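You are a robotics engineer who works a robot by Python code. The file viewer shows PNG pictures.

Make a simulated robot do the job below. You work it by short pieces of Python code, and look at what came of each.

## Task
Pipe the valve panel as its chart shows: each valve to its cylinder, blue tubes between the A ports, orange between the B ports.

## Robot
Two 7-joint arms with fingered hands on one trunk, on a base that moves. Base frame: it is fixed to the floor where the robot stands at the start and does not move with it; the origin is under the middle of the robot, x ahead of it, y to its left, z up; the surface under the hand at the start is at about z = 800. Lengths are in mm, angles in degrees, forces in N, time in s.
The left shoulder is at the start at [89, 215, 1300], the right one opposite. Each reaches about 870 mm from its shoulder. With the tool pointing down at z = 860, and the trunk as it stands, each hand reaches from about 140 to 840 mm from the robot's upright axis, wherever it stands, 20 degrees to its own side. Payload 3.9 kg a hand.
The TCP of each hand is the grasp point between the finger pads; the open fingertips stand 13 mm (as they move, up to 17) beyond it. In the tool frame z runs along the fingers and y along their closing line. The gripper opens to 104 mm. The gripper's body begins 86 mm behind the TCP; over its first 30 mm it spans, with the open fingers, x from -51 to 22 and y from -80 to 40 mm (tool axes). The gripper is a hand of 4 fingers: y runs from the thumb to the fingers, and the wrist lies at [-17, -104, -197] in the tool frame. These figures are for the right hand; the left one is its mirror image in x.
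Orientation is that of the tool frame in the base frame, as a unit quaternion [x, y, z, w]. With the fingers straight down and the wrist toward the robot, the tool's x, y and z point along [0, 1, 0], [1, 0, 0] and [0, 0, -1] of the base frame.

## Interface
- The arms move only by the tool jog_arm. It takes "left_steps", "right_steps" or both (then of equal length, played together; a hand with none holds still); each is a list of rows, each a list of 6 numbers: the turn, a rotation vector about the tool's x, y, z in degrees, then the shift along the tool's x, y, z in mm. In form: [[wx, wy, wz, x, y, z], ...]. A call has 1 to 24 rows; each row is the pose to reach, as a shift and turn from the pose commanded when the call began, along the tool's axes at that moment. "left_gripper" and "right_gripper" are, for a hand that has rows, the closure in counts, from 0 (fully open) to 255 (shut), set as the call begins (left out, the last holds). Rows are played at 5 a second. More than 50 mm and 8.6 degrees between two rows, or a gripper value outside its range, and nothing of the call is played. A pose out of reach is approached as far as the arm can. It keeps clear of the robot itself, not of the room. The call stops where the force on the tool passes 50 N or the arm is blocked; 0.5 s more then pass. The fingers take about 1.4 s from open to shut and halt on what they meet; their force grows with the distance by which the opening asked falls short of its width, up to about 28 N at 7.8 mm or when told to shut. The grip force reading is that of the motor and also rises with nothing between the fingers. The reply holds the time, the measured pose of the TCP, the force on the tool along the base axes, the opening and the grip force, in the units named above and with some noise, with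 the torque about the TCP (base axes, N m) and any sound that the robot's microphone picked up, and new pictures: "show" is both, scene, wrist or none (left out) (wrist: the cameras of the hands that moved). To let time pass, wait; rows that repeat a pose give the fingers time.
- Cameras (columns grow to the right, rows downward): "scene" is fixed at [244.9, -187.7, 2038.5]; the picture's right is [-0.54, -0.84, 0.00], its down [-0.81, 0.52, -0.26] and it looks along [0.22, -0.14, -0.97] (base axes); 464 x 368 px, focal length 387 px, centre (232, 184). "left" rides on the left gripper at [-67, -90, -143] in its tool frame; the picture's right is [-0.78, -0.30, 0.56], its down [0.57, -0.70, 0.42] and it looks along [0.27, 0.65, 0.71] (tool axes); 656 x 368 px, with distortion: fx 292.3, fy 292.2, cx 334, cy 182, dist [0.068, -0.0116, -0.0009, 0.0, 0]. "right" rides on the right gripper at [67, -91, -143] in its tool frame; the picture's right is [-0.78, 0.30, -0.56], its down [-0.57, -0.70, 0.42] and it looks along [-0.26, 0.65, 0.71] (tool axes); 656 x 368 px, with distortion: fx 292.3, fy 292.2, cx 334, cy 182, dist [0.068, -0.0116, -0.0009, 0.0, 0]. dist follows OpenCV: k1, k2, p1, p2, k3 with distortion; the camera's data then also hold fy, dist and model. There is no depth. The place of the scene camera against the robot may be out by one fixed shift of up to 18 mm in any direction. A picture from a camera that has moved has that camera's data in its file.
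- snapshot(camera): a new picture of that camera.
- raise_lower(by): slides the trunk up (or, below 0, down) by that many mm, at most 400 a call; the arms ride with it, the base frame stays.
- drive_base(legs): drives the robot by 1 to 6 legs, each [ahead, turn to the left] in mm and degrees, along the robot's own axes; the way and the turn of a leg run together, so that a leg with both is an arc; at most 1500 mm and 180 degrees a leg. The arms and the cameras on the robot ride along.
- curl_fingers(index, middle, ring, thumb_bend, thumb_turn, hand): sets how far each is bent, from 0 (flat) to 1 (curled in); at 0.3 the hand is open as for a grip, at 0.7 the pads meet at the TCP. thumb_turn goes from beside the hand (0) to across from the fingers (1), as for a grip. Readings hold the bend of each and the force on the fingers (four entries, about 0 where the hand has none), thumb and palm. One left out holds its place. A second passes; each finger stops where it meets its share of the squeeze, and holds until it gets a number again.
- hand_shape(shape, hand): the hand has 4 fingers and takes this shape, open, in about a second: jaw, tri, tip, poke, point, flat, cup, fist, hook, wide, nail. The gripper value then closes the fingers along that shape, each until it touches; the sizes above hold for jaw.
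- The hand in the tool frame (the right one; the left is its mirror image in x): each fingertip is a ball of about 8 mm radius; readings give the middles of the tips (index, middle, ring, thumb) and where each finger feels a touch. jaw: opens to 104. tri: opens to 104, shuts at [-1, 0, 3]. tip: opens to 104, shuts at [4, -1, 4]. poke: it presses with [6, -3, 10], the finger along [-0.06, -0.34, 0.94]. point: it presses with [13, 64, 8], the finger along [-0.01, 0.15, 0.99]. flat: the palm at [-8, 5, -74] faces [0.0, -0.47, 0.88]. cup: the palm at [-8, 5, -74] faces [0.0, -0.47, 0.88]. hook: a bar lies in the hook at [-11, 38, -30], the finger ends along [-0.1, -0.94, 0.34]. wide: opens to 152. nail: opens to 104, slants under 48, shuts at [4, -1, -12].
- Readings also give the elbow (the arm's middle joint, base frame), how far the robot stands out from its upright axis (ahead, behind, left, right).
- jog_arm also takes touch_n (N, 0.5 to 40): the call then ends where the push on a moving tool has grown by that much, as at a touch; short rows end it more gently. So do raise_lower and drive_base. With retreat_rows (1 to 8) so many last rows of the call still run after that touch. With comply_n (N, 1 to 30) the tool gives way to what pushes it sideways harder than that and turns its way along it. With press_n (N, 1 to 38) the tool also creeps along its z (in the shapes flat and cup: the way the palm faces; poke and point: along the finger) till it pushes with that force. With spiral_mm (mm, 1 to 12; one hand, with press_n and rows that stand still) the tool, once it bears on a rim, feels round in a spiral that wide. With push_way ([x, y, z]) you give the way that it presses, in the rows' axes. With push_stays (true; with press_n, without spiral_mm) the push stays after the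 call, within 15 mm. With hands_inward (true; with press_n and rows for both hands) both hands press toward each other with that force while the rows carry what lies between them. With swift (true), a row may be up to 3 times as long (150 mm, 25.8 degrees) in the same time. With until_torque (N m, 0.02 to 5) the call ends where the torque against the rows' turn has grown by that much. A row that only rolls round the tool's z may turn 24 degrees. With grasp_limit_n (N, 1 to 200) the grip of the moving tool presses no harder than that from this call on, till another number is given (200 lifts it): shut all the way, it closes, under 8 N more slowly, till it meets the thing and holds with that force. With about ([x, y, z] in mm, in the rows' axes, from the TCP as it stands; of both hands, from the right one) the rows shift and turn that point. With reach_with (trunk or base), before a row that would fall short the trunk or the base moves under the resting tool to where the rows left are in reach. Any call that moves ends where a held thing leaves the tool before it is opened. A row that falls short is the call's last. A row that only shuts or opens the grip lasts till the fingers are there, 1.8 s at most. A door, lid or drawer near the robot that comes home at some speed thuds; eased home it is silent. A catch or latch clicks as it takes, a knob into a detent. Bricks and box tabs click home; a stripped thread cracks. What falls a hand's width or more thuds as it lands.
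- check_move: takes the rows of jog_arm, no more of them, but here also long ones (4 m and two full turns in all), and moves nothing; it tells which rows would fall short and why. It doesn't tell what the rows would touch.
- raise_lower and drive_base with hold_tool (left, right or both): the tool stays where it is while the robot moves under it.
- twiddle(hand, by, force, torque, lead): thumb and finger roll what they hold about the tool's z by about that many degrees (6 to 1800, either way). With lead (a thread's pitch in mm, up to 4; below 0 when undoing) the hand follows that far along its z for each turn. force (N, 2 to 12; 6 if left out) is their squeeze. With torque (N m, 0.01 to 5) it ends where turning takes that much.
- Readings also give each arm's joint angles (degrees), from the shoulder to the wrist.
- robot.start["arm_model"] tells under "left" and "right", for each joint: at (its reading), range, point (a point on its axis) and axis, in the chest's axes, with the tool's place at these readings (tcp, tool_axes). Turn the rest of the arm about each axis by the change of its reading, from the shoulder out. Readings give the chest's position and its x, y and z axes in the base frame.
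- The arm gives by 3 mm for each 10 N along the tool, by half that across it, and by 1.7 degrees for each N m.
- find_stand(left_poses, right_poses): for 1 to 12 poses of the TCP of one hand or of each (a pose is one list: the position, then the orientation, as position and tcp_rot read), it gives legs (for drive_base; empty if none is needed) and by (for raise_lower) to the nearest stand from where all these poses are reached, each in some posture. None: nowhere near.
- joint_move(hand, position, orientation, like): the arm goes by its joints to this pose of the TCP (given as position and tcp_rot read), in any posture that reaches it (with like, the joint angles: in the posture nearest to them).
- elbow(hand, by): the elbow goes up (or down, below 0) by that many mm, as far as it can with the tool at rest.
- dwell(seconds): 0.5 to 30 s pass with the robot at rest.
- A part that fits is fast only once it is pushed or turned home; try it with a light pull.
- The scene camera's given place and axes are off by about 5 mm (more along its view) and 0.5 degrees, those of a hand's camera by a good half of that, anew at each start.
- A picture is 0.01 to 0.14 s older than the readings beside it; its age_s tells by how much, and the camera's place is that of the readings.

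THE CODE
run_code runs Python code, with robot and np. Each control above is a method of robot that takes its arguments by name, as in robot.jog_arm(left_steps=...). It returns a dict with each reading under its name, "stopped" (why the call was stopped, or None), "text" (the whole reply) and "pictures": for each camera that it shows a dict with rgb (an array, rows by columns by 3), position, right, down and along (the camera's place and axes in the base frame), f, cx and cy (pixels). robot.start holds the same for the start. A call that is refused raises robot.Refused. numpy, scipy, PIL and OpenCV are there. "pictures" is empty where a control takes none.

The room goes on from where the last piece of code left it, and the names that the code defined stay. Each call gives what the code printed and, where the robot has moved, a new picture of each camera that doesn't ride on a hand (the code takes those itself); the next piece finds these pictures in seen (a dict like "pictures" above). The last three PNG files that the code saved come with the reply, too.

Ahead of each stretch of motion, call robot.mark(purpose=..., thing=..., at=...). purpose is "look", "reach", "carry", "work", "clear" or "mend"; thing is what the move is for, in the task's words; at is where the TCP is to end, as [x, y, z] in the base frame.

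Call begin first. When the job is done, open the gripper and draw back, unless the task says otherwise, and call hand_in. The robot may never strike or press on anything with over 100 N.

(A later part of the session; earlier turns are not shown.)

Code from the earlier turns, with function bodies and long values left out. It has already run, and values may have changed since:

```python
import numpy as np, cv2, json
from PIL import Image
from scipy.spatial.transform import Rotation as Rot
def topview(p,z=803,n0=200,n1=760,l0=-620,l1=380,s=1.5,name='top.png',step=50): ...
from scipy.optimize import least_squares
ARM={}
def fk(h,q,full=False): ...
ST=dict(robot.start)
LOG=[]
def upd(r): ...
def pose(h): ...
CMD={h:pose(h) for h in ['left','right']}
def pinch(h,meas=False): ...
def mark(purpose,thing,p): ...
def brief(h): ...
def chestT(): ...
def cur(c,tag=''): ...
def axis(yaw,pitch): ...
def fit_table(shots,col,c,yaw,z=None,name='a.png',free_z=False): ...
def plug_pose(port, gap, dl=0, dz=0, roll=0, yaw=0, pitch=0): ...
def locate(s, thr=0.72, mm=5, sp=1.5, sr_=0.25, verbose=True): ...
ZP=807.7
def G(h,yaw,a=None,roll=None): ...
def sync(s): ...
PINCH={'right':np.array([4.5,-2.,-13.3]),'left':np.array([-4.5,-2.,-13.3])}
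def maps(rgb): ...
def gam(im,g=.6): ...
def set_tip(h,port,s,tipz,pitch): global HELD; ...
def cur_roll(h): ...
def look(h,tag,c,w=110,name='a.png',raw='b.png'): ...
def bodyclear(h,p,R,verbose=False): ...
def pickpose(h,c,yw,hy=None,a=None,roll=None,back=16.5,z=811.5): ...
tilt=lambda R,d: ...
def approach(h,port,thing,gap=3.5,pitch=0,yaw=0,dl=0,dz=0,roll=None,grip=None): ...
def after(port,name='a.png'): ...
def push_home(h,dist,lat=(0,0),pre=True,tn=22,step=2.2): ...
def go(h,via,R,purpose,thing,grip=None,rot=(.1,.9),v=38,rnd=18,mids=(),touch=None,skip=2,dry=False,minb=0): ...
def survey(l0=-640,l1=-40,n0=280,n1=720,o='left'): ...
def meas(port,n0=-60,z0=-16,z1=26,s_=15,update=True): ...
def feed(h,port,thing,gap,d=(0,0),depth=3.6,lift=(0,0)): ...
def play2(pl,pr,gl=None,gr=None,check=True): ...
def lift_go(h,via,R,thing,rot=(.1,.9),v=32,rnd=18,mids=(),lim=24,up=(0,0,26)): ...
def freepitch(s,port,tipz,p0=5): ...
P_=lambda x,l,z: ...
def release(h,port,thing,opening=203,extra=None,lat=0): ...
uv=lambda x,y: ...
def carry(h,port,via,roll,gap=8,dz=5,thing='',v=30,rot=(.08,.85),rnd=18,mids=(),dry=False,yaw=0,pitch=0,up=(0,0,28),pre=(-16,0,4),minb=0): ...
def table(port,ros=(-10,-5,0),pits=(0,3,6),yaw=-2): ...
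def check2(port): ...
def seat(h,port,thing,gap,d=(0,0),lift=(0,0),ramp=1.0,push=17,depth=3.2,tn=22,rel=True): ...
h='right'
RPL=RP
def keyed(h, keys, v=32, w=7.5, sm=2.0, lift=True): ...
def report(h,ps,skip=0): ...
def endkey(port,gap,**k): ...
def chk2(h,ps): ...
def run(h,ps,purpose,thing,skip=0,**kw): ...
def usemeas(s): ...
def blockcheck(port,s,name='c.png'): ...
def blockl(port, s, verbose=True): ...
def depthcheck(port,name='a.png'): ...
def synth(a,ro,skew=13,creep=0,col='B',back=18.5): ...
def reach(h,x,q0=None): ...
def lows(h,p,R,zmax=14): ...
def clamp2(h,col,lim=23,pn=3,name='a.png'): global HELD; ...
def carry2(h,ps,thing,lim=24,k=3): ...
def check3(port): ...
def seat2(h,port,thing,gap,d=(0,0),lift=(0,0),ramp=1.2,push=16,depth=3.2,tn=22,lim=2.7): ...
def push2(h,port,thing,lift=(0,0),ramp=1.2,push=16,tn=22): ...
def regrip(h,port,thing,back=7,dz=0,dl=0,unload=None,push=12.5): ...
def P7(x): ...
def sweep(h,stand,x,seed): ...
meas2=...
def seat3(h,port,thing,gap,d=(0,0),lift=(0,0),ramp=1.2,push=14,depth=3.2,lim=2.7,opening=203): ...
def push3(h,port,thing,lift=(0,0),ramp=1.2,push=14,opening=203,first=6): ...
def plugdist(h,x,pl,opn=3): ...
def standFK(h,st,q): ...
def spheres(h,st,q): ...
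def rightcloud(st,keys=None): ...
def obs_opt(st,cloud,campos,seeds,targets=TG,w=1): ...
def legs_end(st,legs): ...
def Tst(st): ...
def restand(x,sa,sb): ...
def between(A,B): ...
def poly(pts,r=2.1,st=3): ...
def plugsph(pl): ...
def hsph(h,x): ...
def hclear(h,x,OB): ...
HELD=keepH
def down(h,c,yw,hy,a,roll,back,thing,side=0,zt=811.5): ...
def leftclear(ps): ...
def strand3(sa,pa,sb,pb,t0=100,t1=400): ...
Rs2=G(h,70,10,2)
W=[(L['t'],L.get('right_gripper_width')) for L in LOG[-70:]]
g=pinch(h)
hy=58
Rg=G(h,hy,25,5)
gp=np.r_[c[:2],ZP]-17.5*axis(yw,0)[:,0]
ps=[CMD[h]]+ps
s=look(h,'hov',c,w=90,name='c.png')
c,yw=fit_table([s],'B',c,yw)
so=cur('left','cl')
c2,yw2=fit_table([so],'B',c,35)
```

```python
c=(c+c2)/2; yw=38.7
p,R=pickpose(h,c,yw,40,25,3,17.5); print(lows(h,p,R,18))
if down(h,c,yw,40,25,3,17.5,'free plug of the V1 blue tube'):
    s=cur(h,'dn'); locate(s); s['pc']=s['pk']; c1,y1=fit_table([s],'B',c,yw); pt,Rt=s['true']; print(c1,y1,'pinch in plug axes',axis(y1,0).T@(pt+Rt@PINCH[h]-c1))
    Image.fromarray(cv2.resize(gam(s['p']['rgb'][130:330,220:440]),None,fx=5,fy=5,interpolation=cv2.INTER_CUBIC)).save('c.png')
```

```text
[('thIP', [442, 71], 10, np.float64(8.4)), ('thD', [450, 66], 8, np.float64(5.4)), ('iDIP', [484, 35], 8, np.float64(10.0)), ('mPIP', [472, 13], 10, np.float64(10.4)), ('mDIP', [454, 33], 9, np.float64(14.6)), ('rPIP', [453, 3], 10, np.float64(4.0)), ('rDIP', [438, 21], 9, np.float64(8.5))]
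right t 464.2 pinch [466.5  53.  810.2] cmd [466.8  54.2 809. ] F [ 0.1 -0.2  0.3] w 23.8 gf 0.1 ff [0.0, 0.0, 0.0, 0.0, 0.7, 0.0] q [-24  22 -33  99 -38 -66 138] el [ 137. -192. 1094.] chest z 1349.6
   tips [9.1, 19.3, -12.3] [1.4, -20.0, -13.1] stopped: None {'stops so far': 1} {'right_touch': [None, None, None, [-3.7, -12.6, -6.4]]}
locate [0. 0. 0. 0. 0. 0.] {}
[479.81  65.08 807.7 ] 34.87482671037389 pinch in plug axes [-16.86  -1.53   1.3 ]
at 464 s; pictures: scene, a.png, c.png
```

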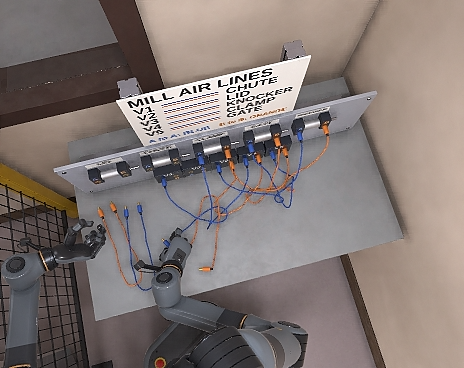

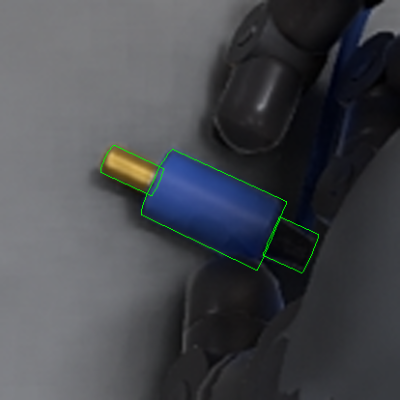

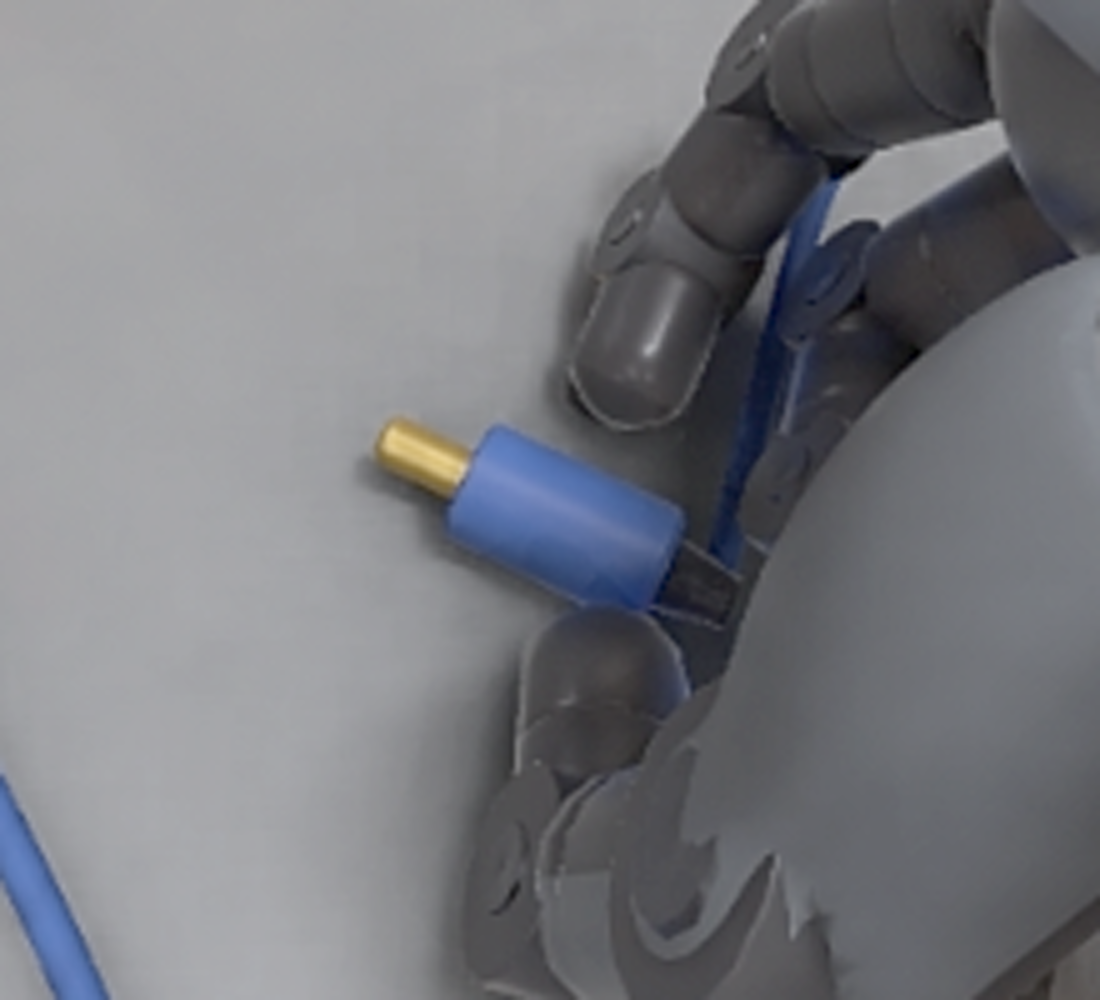

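```python
s=clamp2(h,'B',pn=3.5,lim=24)
Image.fromarray(cv2.resize(gam(s['p']['rgb'][130:330,220:440]),None,fx=5,fy=5,interpolation=cv2.INTER_CUBIC)).save('c.png')
```

```text
right t 466.0 pinch [466.9  53.5 810.3] cmd [466.9  53.5 810.3] F [0.2 1.3 3.2] w 6.3 gf 24.0 ff [21.9, 0.1, 0.1, 0.0, 25.3, 0.1] q [-24  22 -33  99 -38 -66 138] el [ 137. -192. 1094.] chest z 1349.6
   tips [7.9, 9.0, -11.4] [-2.5, -13.2, -14.5] stopped: None {'stops so far': 1} {'right_touch': [[6.8, 3.6, -11.5], None, None, [0.5, -8.1, -11.6]]}
locate [0. 0. 0. 0. 0. 0.] {}
held: pinch z 810.3 d [ 0.85 -0.33  0.41] pinch in plug axes [-15.74  -0.03   2.55] touch [[-14.9, -6.2, 1.6], [-16.4, 6.9, -0.3]]
at 466 s; pictures: scene, a.png, c.png
```

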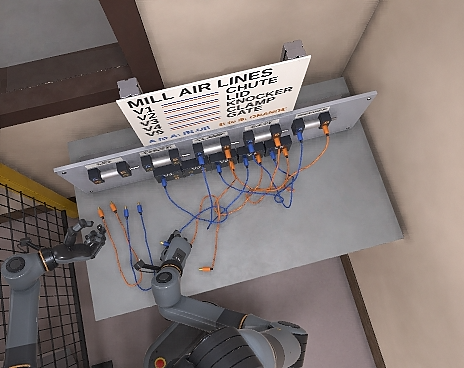

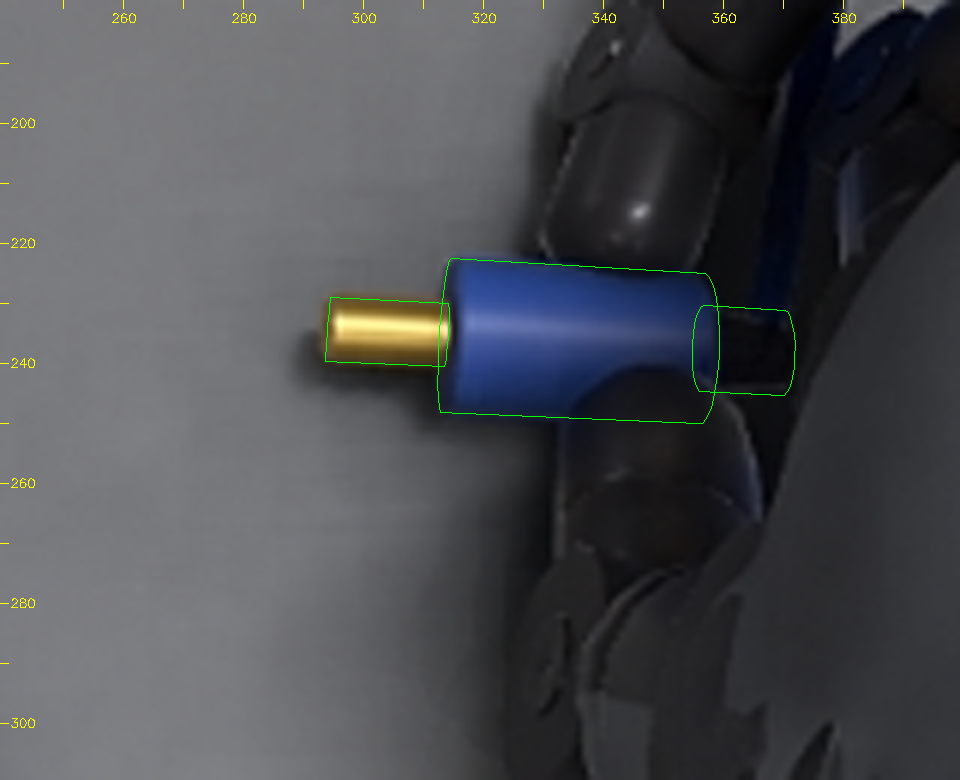

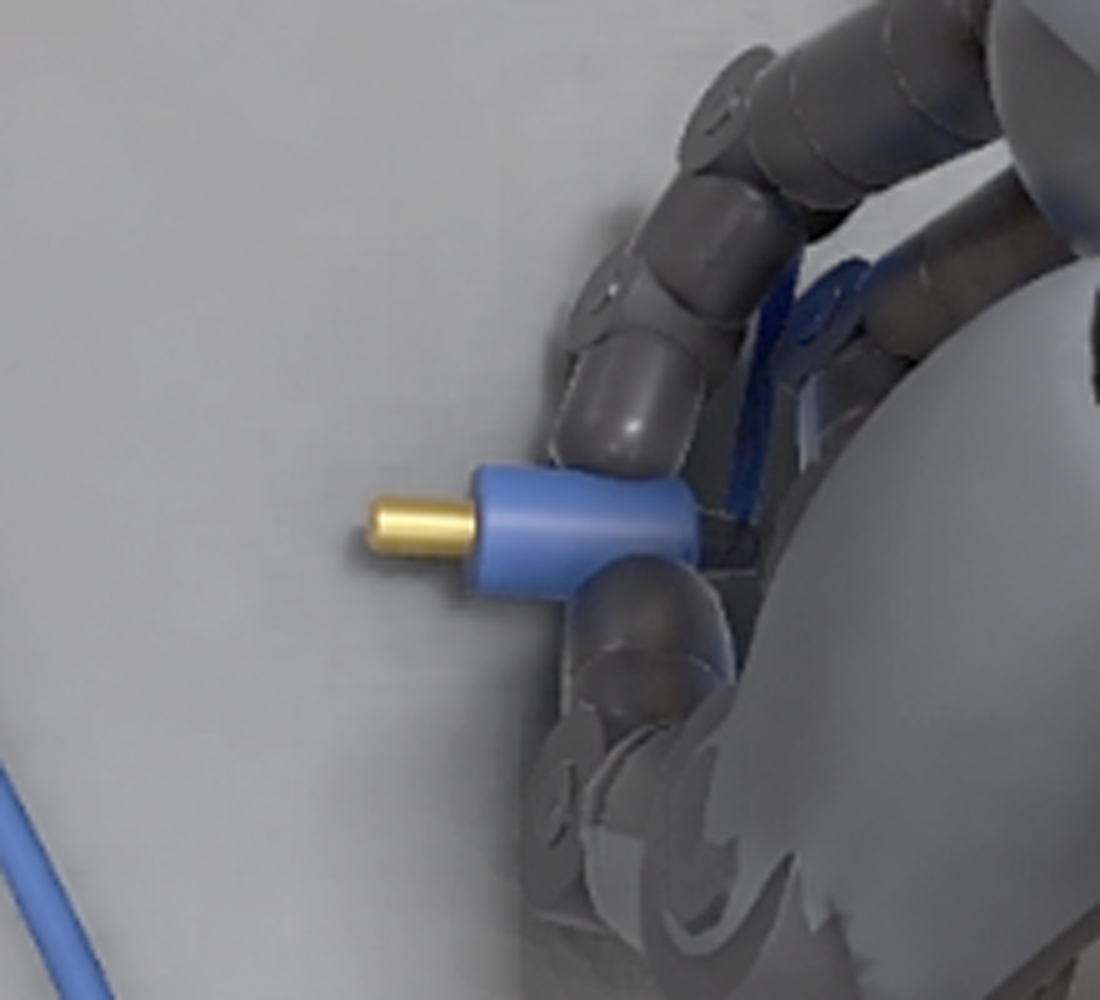

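```python
port='CHUTEA'; thing='blue tube from V1 A to CHUTE A'
print(cur_roll(h))
for ro in (-8,-3,3,8,14):
    p,R=plug_pose(port,-11,roll=ro,pitch=2,yaw=-2); print(ro,end=' '); bodyclear(h,p,R,True); print('    ',reach(h,(p,R)))
g=pinch(h); R0=CMD[h][1]; A=R0@HELD['A']; y0=np.degrees(np.arctan2(A[1,0],A[0,0])); print(y0)
```

```text
0.0
-8 plugs iPIP 100 | panel thM 5 | bench thD 170 | cam-plugs 272 cam-panel 59 wrist [ 591.  184. 1122.]
     ('every row is in reach', array([  22,    4,   -4,   72,  -39, -114,  149,    0]), 61)
-3 plugs iPIP 97 | panel thM 6 | bench rPIP 171 | cam-plugs 265 cam-panel 67 wrist [ 590.  171. 1134.]
     ('every row is in reach', array([  20,    5,   -4,   77,  -34, -114,  150,    0]), 61)
3 plugs iPIP 94 | panel thD 7 | bench rPIP 169 | cam-plugs 256 cam-panel 64 wrist [ 589.  153. 1146.]
     ('every row is in reach', array([  19,    6,   -2,   81,  -30, -113,  149,    0]), 61)
8 plugs iPIP 92 | panel thD 7 | bench rPIP 168 | cam-plugs 248 cam-panel 51 wrist [ 588.  138. 1155.]
     ('every row is in reach', array([  17,    6,   -1,   85,  -27, -112,  149,    0]), 61)
14 plugs iPIP 90 | panel thD 7 | bench rPIP 166 | cam-plugs 238 cam-panel 35 wrist [ 587.  119. 1164.]
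     ('every row is in reach', array([  16,    6,    1,   89,  -22, -110,  148,    0]), 61)
59.24134126854885
at 466 s; pictures: scene
```

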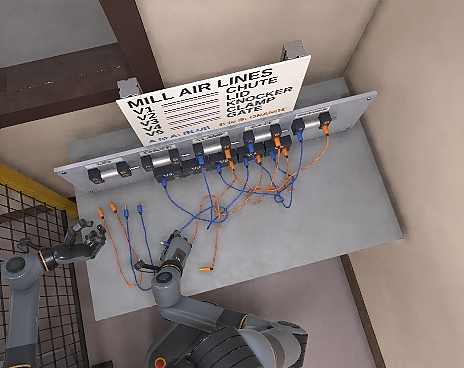

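```python
print(ARM['right']['rng'].round())
ro=8
keys=[(g+[2,0,22],R0),((500,45,885),RPL(42,0,3)),((565,38,950),RPL(14,-1,6)),((600,40,975),RPL(2,-2,ro)),endkey(port,13,dz=0,roll=ro,yaw=-1,pitch=-2)]
ps=keyed(h,keys,v=28); ok=report(h,ps); lc=leftclear(ps); print('left',lc)
if ok and lc>15:
    r=carry2(h,ps,thing)
    if r is not None and not r['stopped']: s,so=meas2(port)
```

```text
[[ -66.  170.]
 [ -23.  147.]
 [-147.  147.]
 [   2.  144.]
 [-164.  164.]
 [-115.  115.]
 [-172.  172.]]
12 rows every row is in reach | cam 57 arm 61 body 29 j6 -114 j2 1
left 83
right t 467.1 pinch [483.9  48.2 856.4] cmd [484.1  49.3 857.5] F [1.  0.7 0.2] w 5.9 gf 10.5 ff [10.7, 0.0, 0.0, 0.0, 10.3, 0.2] q [-24  18 -29 107 -35 -77 134] el [ 131. -178. 1086.] chest z 1349.6
   tips [7.9, 9.0, -11.4] [-2.3, -14.0, -14.1] stopped: None {'stops so far': 1} {'right_touch': [[6.0, 2.9, -10.9], None, None, [0.1, -8.5, -13.6]]}
right t 469.4 pinch [627.   39.6 978.1] cmd [627.7  40.2 981.1] F [ 0.5  0.7 -0.4] w 6.3 gf 10.7 ff [11.1, 0.0, 0.1, 0.0, 11.3, 0.0] q [  16    2    1   88  -29 -115  144] el [ 273.  -10. 1077.] chest z 1349.2
   tips [7.9, 9.0, -11.4] [-2.3, -14.0, -14.1] stopped: None {'stops so far': 1} {'right_touch': [[6.0, 3.6, -12.0], None, None, [0.9, -7.8, -12.6]]}
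locate [0. 0. 0. 0. 0. 0.] {}
obs [ 0.04 -0.25  2.32 -0.04 -0.13  0.04] 3
slip [0.52 0.99 1.04] -0.2 1.3 | yaw -1.2 pitch -0.7 tip-port [-12.94   0.87  -0.08]
at 469 s; pictures: scene, a.png, b.png
```

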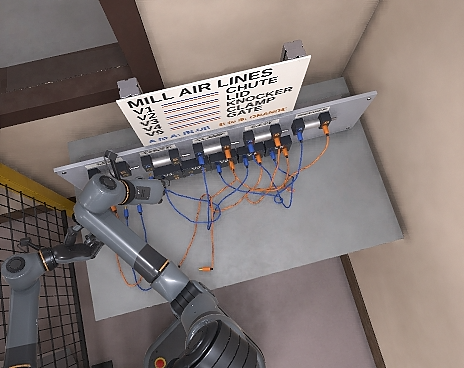

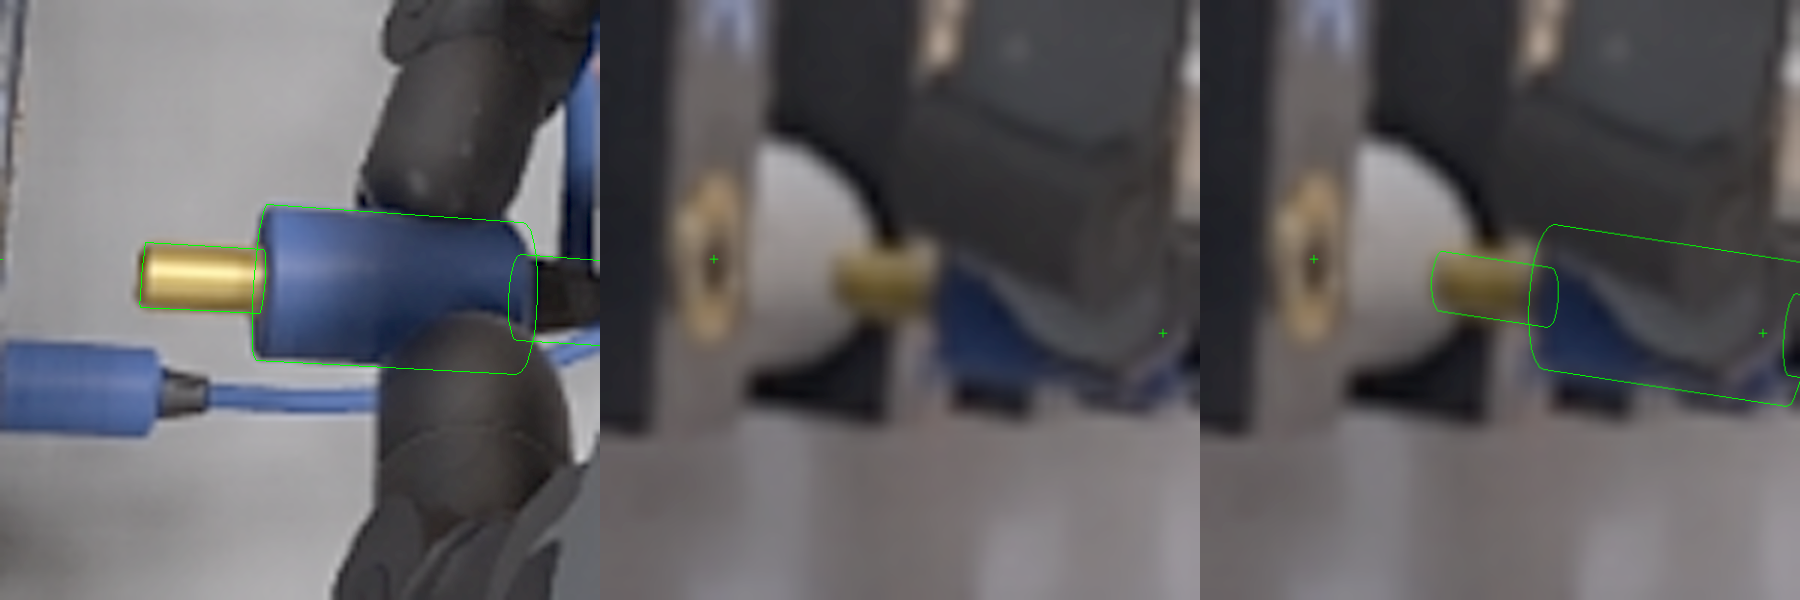

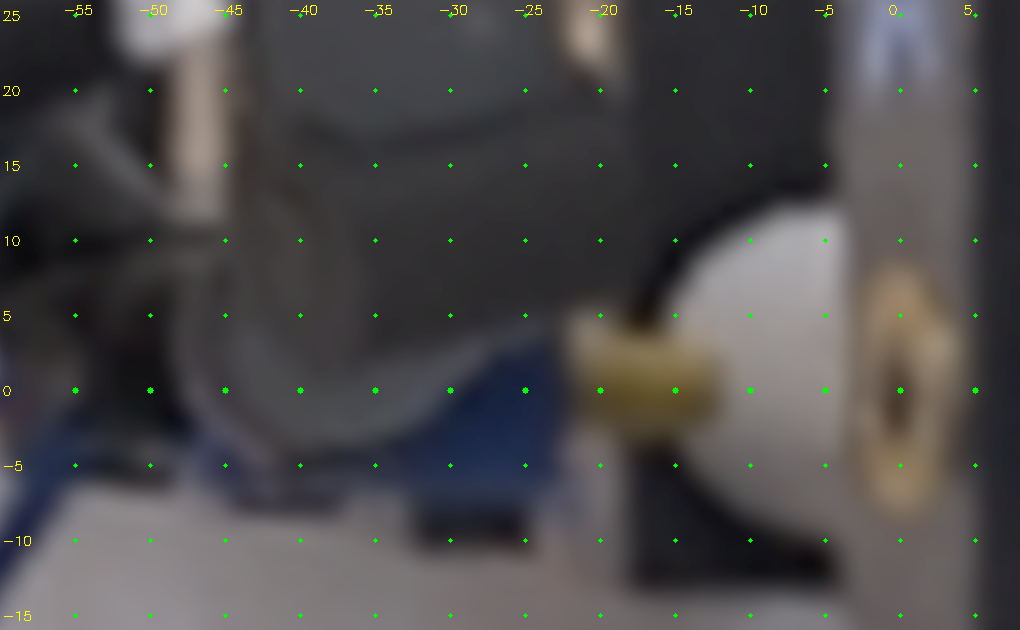

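```python
pm,Rm=pose(h); print('rot err',np.degrees(Rot.from_matrix(Rm@CMD[h][1].T).as_rotvec()))
Image.fromarray(blockl(port,s)).save('c.png')
```

```text
rot err [ 0.01  0.12 -0.16]
at 469 s; pictures: c.png
```

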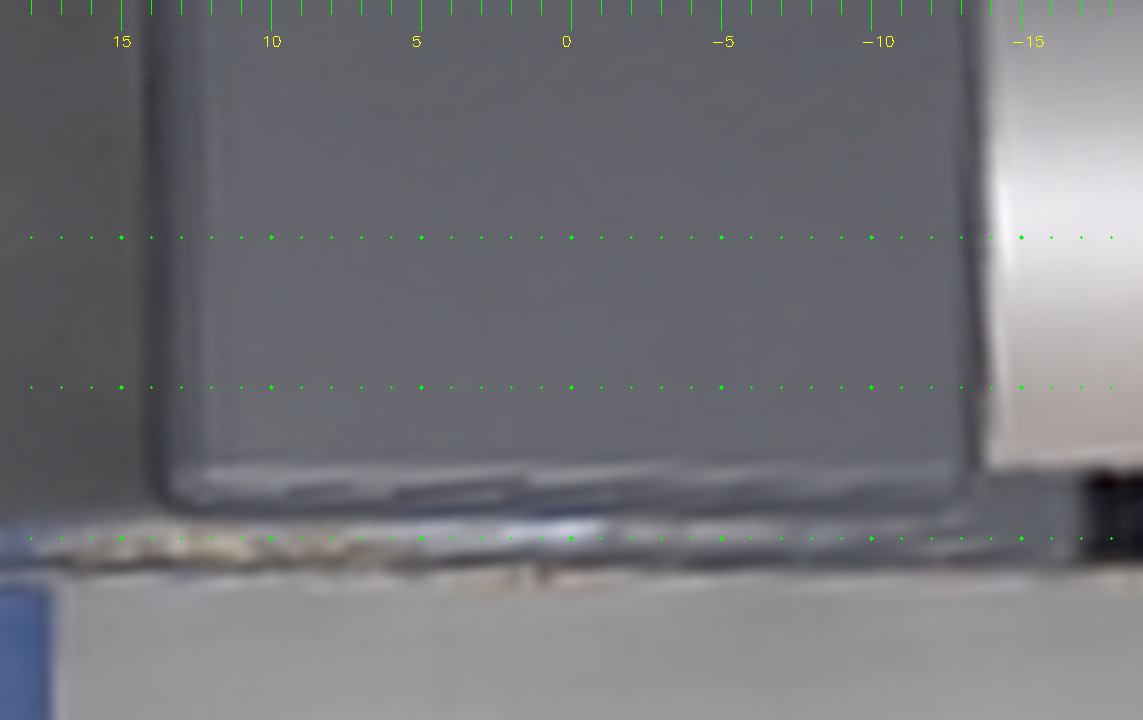

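```python
def fam(h,p,R,j=2,vals=None,q0=None):
    c_,A_=chestT(); q=np.array(ST[h+'_joint angles']) if q0 is None else q0.copy(); out=[]
    for v in vals:
        def res(q):
            pp,RR=fk(h,q)[:2]; return np.r_[c_+A_@pp-p,np.degrees(Rot.from_matrix(A_@RR@R.T).as_rotvec())*3,(q[j]-v)]
        o=least_squares(res,q); q=o.x; pts=fk(h,q,True)[2]; el=c_+A_@pts[3]; out.append(q.copy()); print(q.round(),'el',el.round(),'err %.1f'%np.abs(o.fun[:3]).max())
    return out
p,R=plug_pose(port,0,roll=8,pitch=2,yaw=-2)
fam(h,p,R,2,[8,1,-8,-16,-24,-32]);
```

```text
[  18.   -4.    8.   85.  -39. -108.  141.] el [ 266.   18. 1083.] err 0.0
[  16.    3.    1.   86.  -30. -112.  146.] el [ 279.  -10. 1080.] err 0.0
[  15.   12.   -8.   89.  -17. -116.  154.] el [ 299.  -50. 1084.] err 0.0
[  16.   22.  -16.   91.   -4. -118.  163.] el [ 321.  -84. 1096.] err 0.0
[  17.   31.  -24.   94.   10. -119.  172.] el [ 345. -116. 1116.] err 0.0
[  20.   40.  -32.   97.   23. -117.  181.] el [ 370. -141. 1143.] err 0.0
at 469 s; pictures: none, as the robot has not moved
```

```python
lo,hi=ARM['right']['rng'].T
def bestq(p,R,dz=0,vals=(-40,-32,-24,-16,-8,0),q0=None,stand=None):
    c_,A_=chestT() if stand is None else stand; c_=c_+[0,0,dz]; q=np.array(ST['right_joint angles']) if q0 is None else q0; out=[]
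    for v in vals[::-1]:
        def res(q):
            pp,RR=fk('right',q)[:2]; return np.r_[c_+A_@pp-p,np.degrees(Rot.from_matrix(A_@RR@R.T).as_rotvec())*3,(q[2]-v)]
        o=least_squares(res,q,max_nfev=30); q=o.x; m=np.minimum(q-lo,hi-q).min()
        if np.abs(o.fun[:3]).max()<1: out.append((m,q.copy()))
    return out
T={'CHUTEA':plug_pose('CHUTEA',5,roll=8,pitch=1,yaw=-2),'CHUTEB':plug_pose('CHUTEB',5,roll=8,pitch=1,yaw=-2),'LIDA':plug_pose('LIDA',5,roll=8,pitch=1,yaw=-2),'LIDB':plug_pose('LIDB',5,roll=8,pitch=1,yaw=-2),
   'V1B':plug_pose('V1B',-11,roll=15,pitch=1,yaw=-2),'V2B':plug_pose('V2B',-11,roll=6,pitch=1,yaw=-2),
   'B1a':pickpose(h,np.array([616,171]),-3,-8,25,6,17.5),'B1b':pickpose(h,np.array([619,126]),0,-5,25,6,17.5),'O1a':pickpose(h,np.array([636,253]),8,3,25,6,17.5),'O1b':pickpose(h,np.array([645,212]),14,9,25,6,17.5)}
for k,(p,R) in T.items():
    print(k)
    for dz in(-50,0,50):
        o=bestq(p,R,dz); print('   ',dz,[(int(q[2]),int(q[1]),int(q[3]),int(q[5]),int(q[6])) for m,q in o[::2]])
```

```text
CHUTEA
    -50 [(0, 4, 92, -120, 142), (-16, 25, 97, -126, 162), (-32, 46, 103, -123, 184)]
    0 [(0, 3, 87, -113, 146), (-16, 21, 91, -119, 162), (-32, 40, 97, -118, 181)]
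    50 [(0, 2, 80, -106, 150), (-16, 18, 84, -111, 163), (-32, 35, 89, -111, 179)]
CHUTEB
    -50 [(0, 17, 101, -121, 143), (-16, 42, 107, -122, 168), (-32, 64, 112, -113, 187)]
    0 [(0, 14, 95, -113, 145), (-16, 36, 101, -116, 165), (-32, 57, 106, -110, 183)]
    50 [(0, 11, 89, -106, 147), (-16, 31, 93, -109, 164), (-32, 49, 98, -106, 180)]
LIDA
    -50 [(0, -7, 68, -118, 154), (-16, 4, 72, -124, 165), (-32, 18, 77, -126, 180)]
    0 [(0, -8, 62, -111, 158), (-16, 2, 66, -117, 167), (-32, 15, 71, -119, 179)]
    50 [(0, -7, 54, -104, 162), (-16, 1, 58, -109, 170), (-32, 12, 62, -111, 179)]
LIDB
    -50 [(0, -2, 82, -119, 146), (-16, 13, 87, -126, 161), (-32, 31, 93, -127, 181)]
    0 [(0, -3, 77, -113, 150), (-16, 11, 81, -119, 163), (-32, 27, 87, -120, 179)]
    50 [(0, -3, 70, -106, 154), (-16, 9, 74, -111, 165), (-32, 23, 79, -113, 178)]
V1B
    -50 [(0, 13, 86, -101, 150), (-16, 31, 90, -102, 166), (-32, 48, 94, -98, 180)]
    0 [(0, 11, 77, -93, 152), (-16, 26, 81, -95, 165), (-32, 41, 85, -92, 178)]
    50 [(0, 10, 66, -85, 155), (-16, 22, 70, -87, 165), (-32, 35, 73, -85, 176)]
V2B
    -50 [(0, 21, 86, -100, 148), (-16, 39, 90, -101, 164), (-32, 56, 94, -97, 178)]
    0 [(0, 18, 77, -92, 150), (-16, 33, 81, -94, 163), (-32, 48, 84, -92, 175)]
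    50 [(0, 16, 66, -84, 153), (-16, 28, 69, -86, 163), (-32, 40, 72, -86, 173)]
B1a
    -50 [(0, -13, 56, -92, 155), (-16, -3, 59, -98, 161), (-32, 7, 63, -102, 169)]
    0 [(0, -11, 43, -85, 163), (-16, -4, 45, -89, 167), (-32, 3, 49, -93, 173)]
    50 [(0, -9, 20, -74, 173), (-16, -5, 22, -77, 175), (-32, -1, 26, -80, 177)]
B1b
    -50 [(0, -11, 66, -89, 147), (-16, 0, 69, -96, 155), (-32, 13, 73, -101, 165)]
    0 [(0, -9, 55, -83, 154), (-16, 0, 57, -88, 160), (-32, 10, 61, -93, 168)]
    50 [(0, -7, 39, -75, 163), (-16, 0, 41, -79, 167), (-32, 6, 45, -83, 172)]
O1a
    -50 [(0, -14, 38, -85, 155), (-16, -7, 41, -89, 159), (-32, 0, 44, -92, 164)]
    0 [(0, -12, 14, -74, 167), (-16, -9, 17, -76, 168), (-32, -5, 21, -79, 169)]
    50 []
O1b
    -50 [(0, -12, 53, -81, 143), (-16, -3, 56, -87, 148), (-32, 6, 59, -91, 156)]
    0 [(0, -10, 39, -74, 151), (-16, -4, 41, -78, 155), (-32, 3, 45, -82, 160)]
    50 [(0, -8, 7, -62, 167), (-16, -6, 11, -64, 167), (-32, -3, 15, -66, 167)]
at 469 s; pictures: none, as the robot has not moved
```

```python
mark('carry',thing,CMD[h][0])
r=upd(robot.raise_lower(by=45,hold_tool='both')); print(r['stopped'])
for hh in('left','right'):
    pm,Rm=pose(hh); print(hh,(pm-CMD[hh][0]).round(1),np.degrees(Rot.from_matrix(Rm@CMD[hh][1].T).as_rotvec()).round(2)); CMD[hh]=(pm,Rm)
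brief(h)
s,so=meas2(port); Image.fromarray(blockl(port,s)).save('c.png')
```

```text
None
left [-1.4 -0.1  0.4] [-0.14 -0.07  0.05]
right [ 1.1 -1.7  1.1] [-0.14 -0.11 -0.08]
right t 470.7 pinch [628.3  38.1 980.4] cmd [628.3  38.1 980.4] F [ 0.  -0.1  0.3] w 6.4 gf 10.9 ff [10.7, 0.1, 0.0, 0.0, 10.7, 0.1] q [  14    2    0   83  -29 -109  148] el [ 264.  -12. 1120.] chest z 1393.3
   tips [7.9, 9.0, -11.4] [-0.7, -14.7, -13.4] stopped: None {'stops so far': 1} {'right_touch': [[6.5, 3.2, -11.8], None, None, [0.9, -8.1, -12.6]]}
locate [0. 0. 0. 0. 0. 0.] {}
obs [ 0.86  0.32  2.11  0.02 -0.12  0.05] 3
slip [ 0.   -0.77 -0.72] 1.0 1.1 | yaw -0.2 pitch 0.5 tip-port [-11.83  -1.46   0.54]
at 471 s; pictures: scene, a.png, b.png, c.png
```

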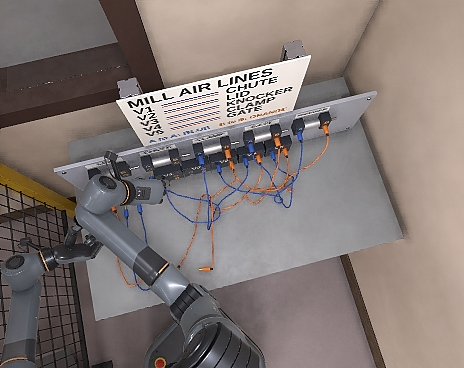

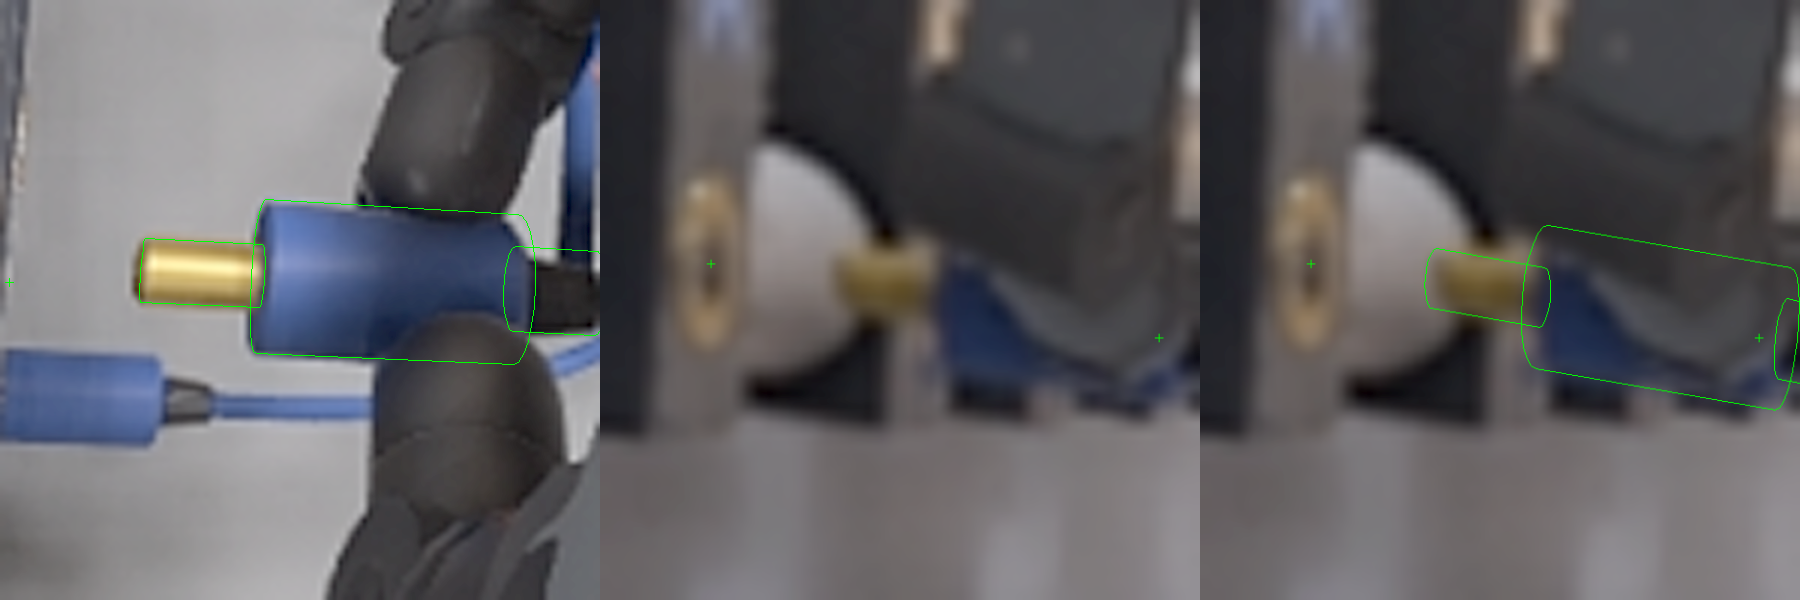

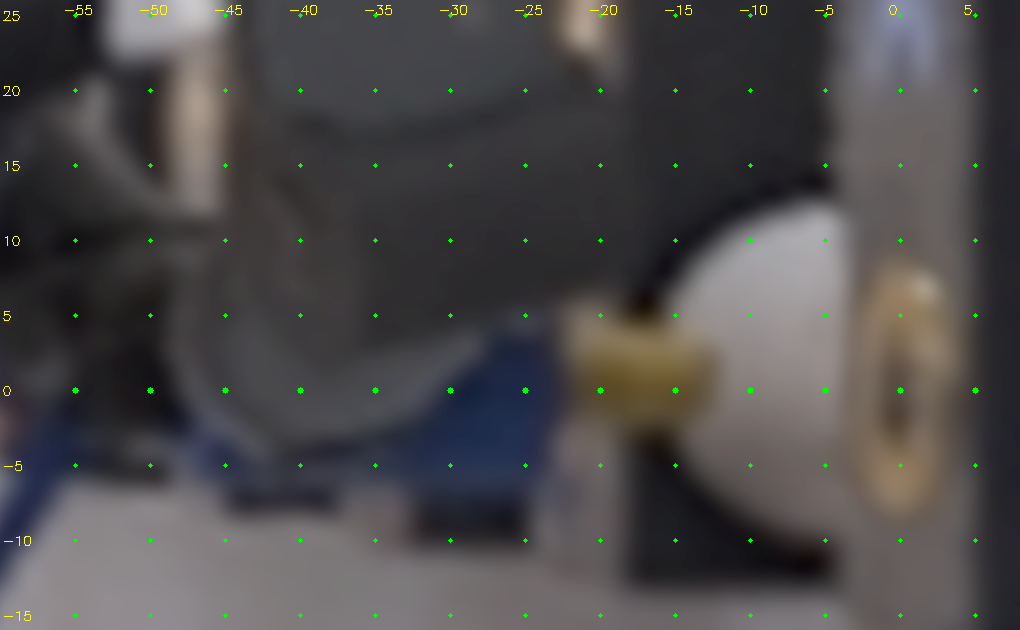

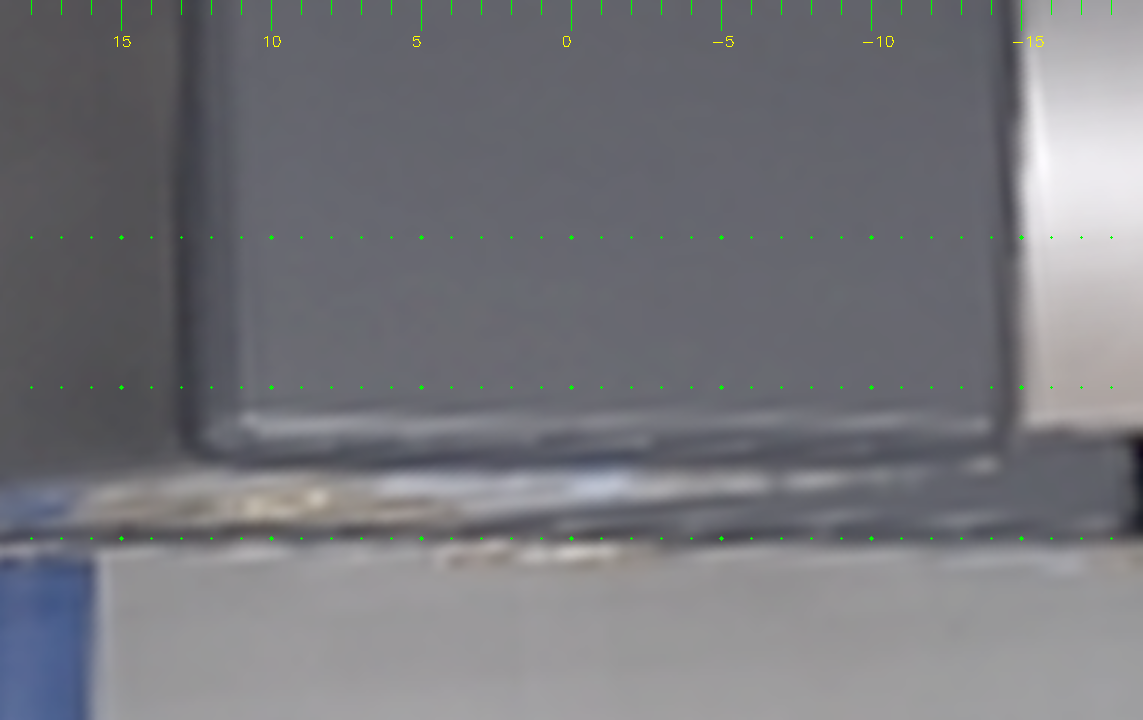

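```python
set_tip(h,port,s,0.6,0.5)
approach(h,port,thing,gap=4.5,pitch=1,yaw=-2,dl=-1.0,dz=-.2,roll=8)
s,so=check3(port)
```

```text
tip-port [-11.49  -1.48   0.6 ] yaw -1.1 pitch 0.5 pinch in plug axes [-16.5  -0.4   2.9] d [ 0.86 -0.34  0.38]
right t 471.4 pinch [634.4  40.  977.4] cmd [635.3  39.2 979.2] F [-0.4 -0.4 -0.5] w 6.4 gf 11.6 ff [10.7, 0.1, 0.1, 0.1, 10.6, 0.1] q [  15    2    1   81  -29 -108  149] el [ 272.  -10. 1120.] chest z 1393.3
   tips [7.9, 9.0, -11.4] [-0.7, -14.7, -13.4] stopped: None {'stops so far': 1} {'right_touch': [[6.1, 2.5, -12.4], None, None, [0.9, -7.8, -12.9]]}
locate [0. 0. 0. 0. 0. 0.] {}
hand cam: tip-port [-4.9  -0.37 -1.41] yaw -1.8 cam-port [  3.  50. 156.]
free pitch -7.3 yaw -4.2 tip [-5.11  0.02 -0.3 ]
at 471 s; pictures: scene, a.png, b.png, c.png
```

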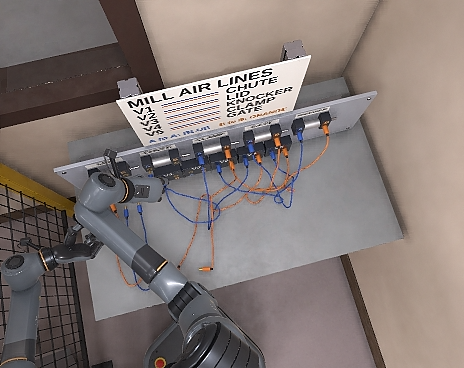

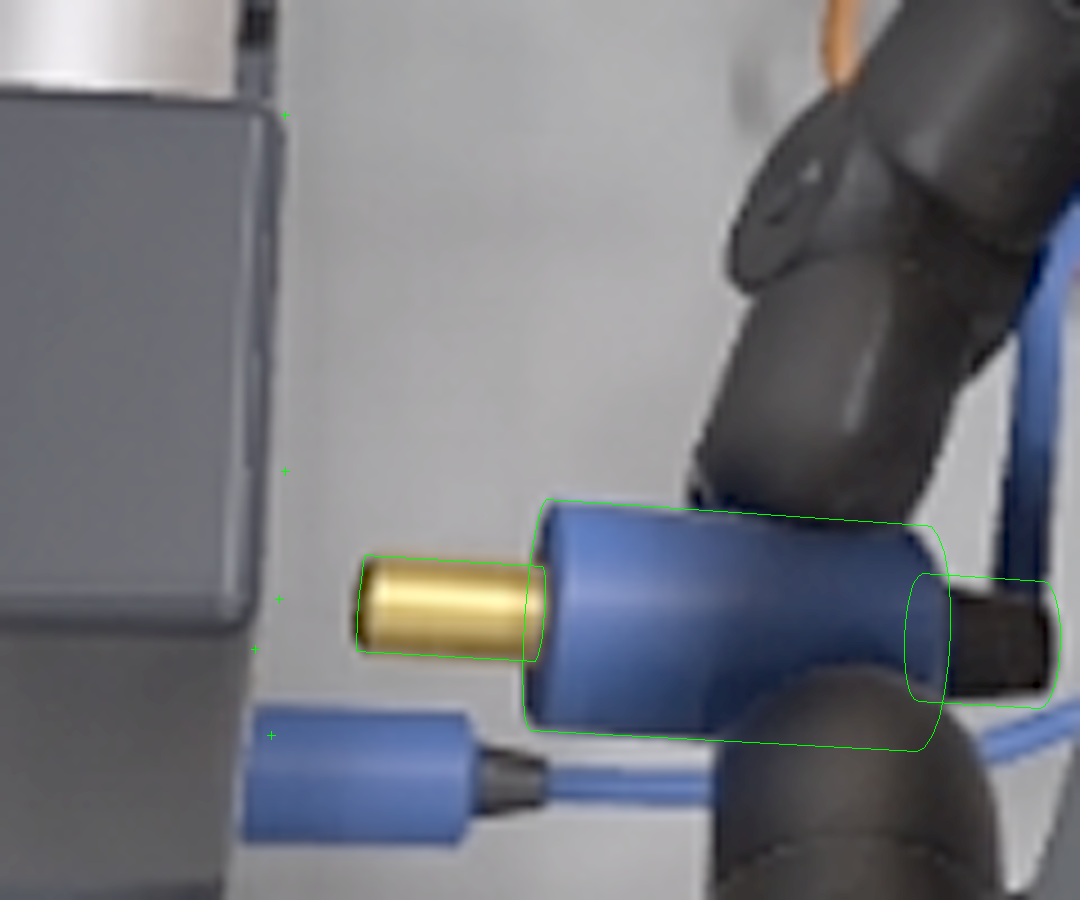

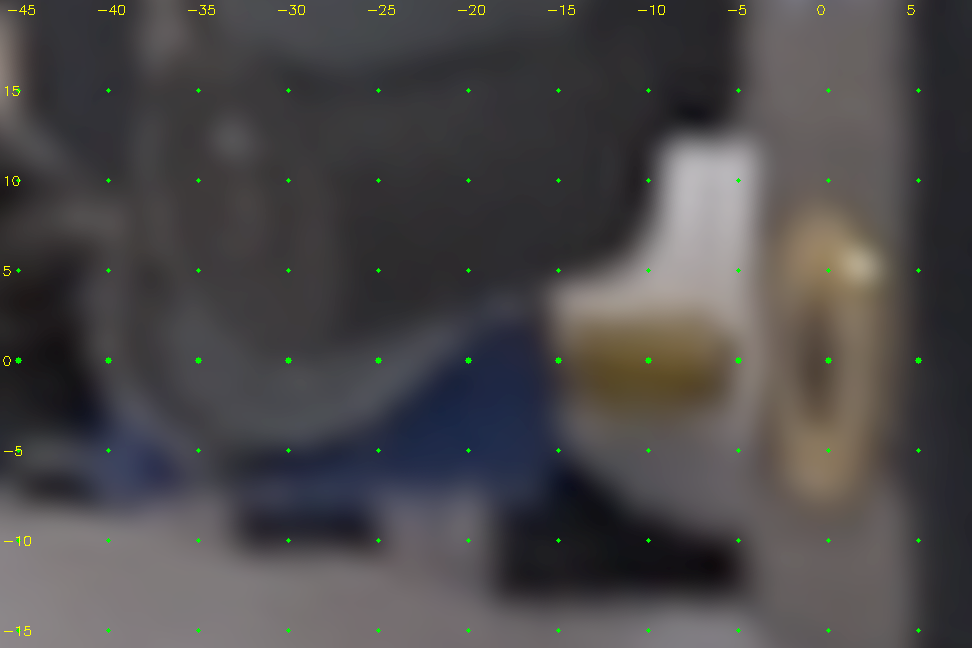

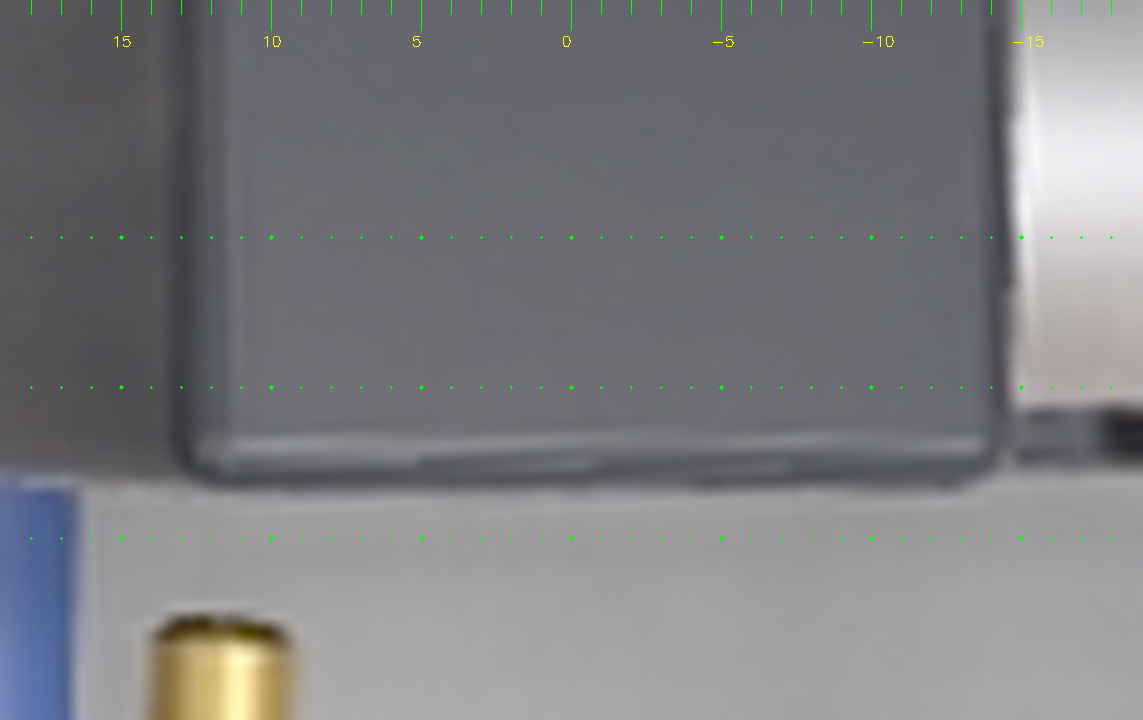

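```python
ok=seat3(h,port,thing,4.9,d=(-.6,.3),lift=(0,27*np.tan(np.radians(1.5))+.4),push=13); print(ok)
s,so=after(port)
```

```text
fed F [-1.2 -0.4 -1.1] None thumb [-0.7, -14.7, -13.4]
at seal F [-3.9 -2.3 -1.4] ff [23.8, 0.1, 0.1, 0.0, 21.5, 0.0] None
right t 475.4 pinch [654.9  37.6 979.4] cmd [662.4  39.8 980.7] F [-15.6  -3.3  -1.3] w 4.9 gf 27.9 ff [26.0, 0.0, 0.0, 0.0, 22.8, 0.0] q [  19    4    2   76  -27 -107  149] el [ 290.   -9. 1128.] chest z 1392.3
   tips [7.9, 9.0, -11.4] [-3.8, -11.5, -15.4] stopped: None {'heard': 'snap', 'stops so far': 1} {'right_touch': [[6.6, 3.8, -11.1], None, None, [-1.5, -6.2, -13.5]]}
HEARD snap moved [ 5.5 -1.4 -1.3]
PULL [ 2.1 -2.4 -1.2] pinch [652.7  37.8 978.9]
True
at 477 s; pictures: scene, a.png
```

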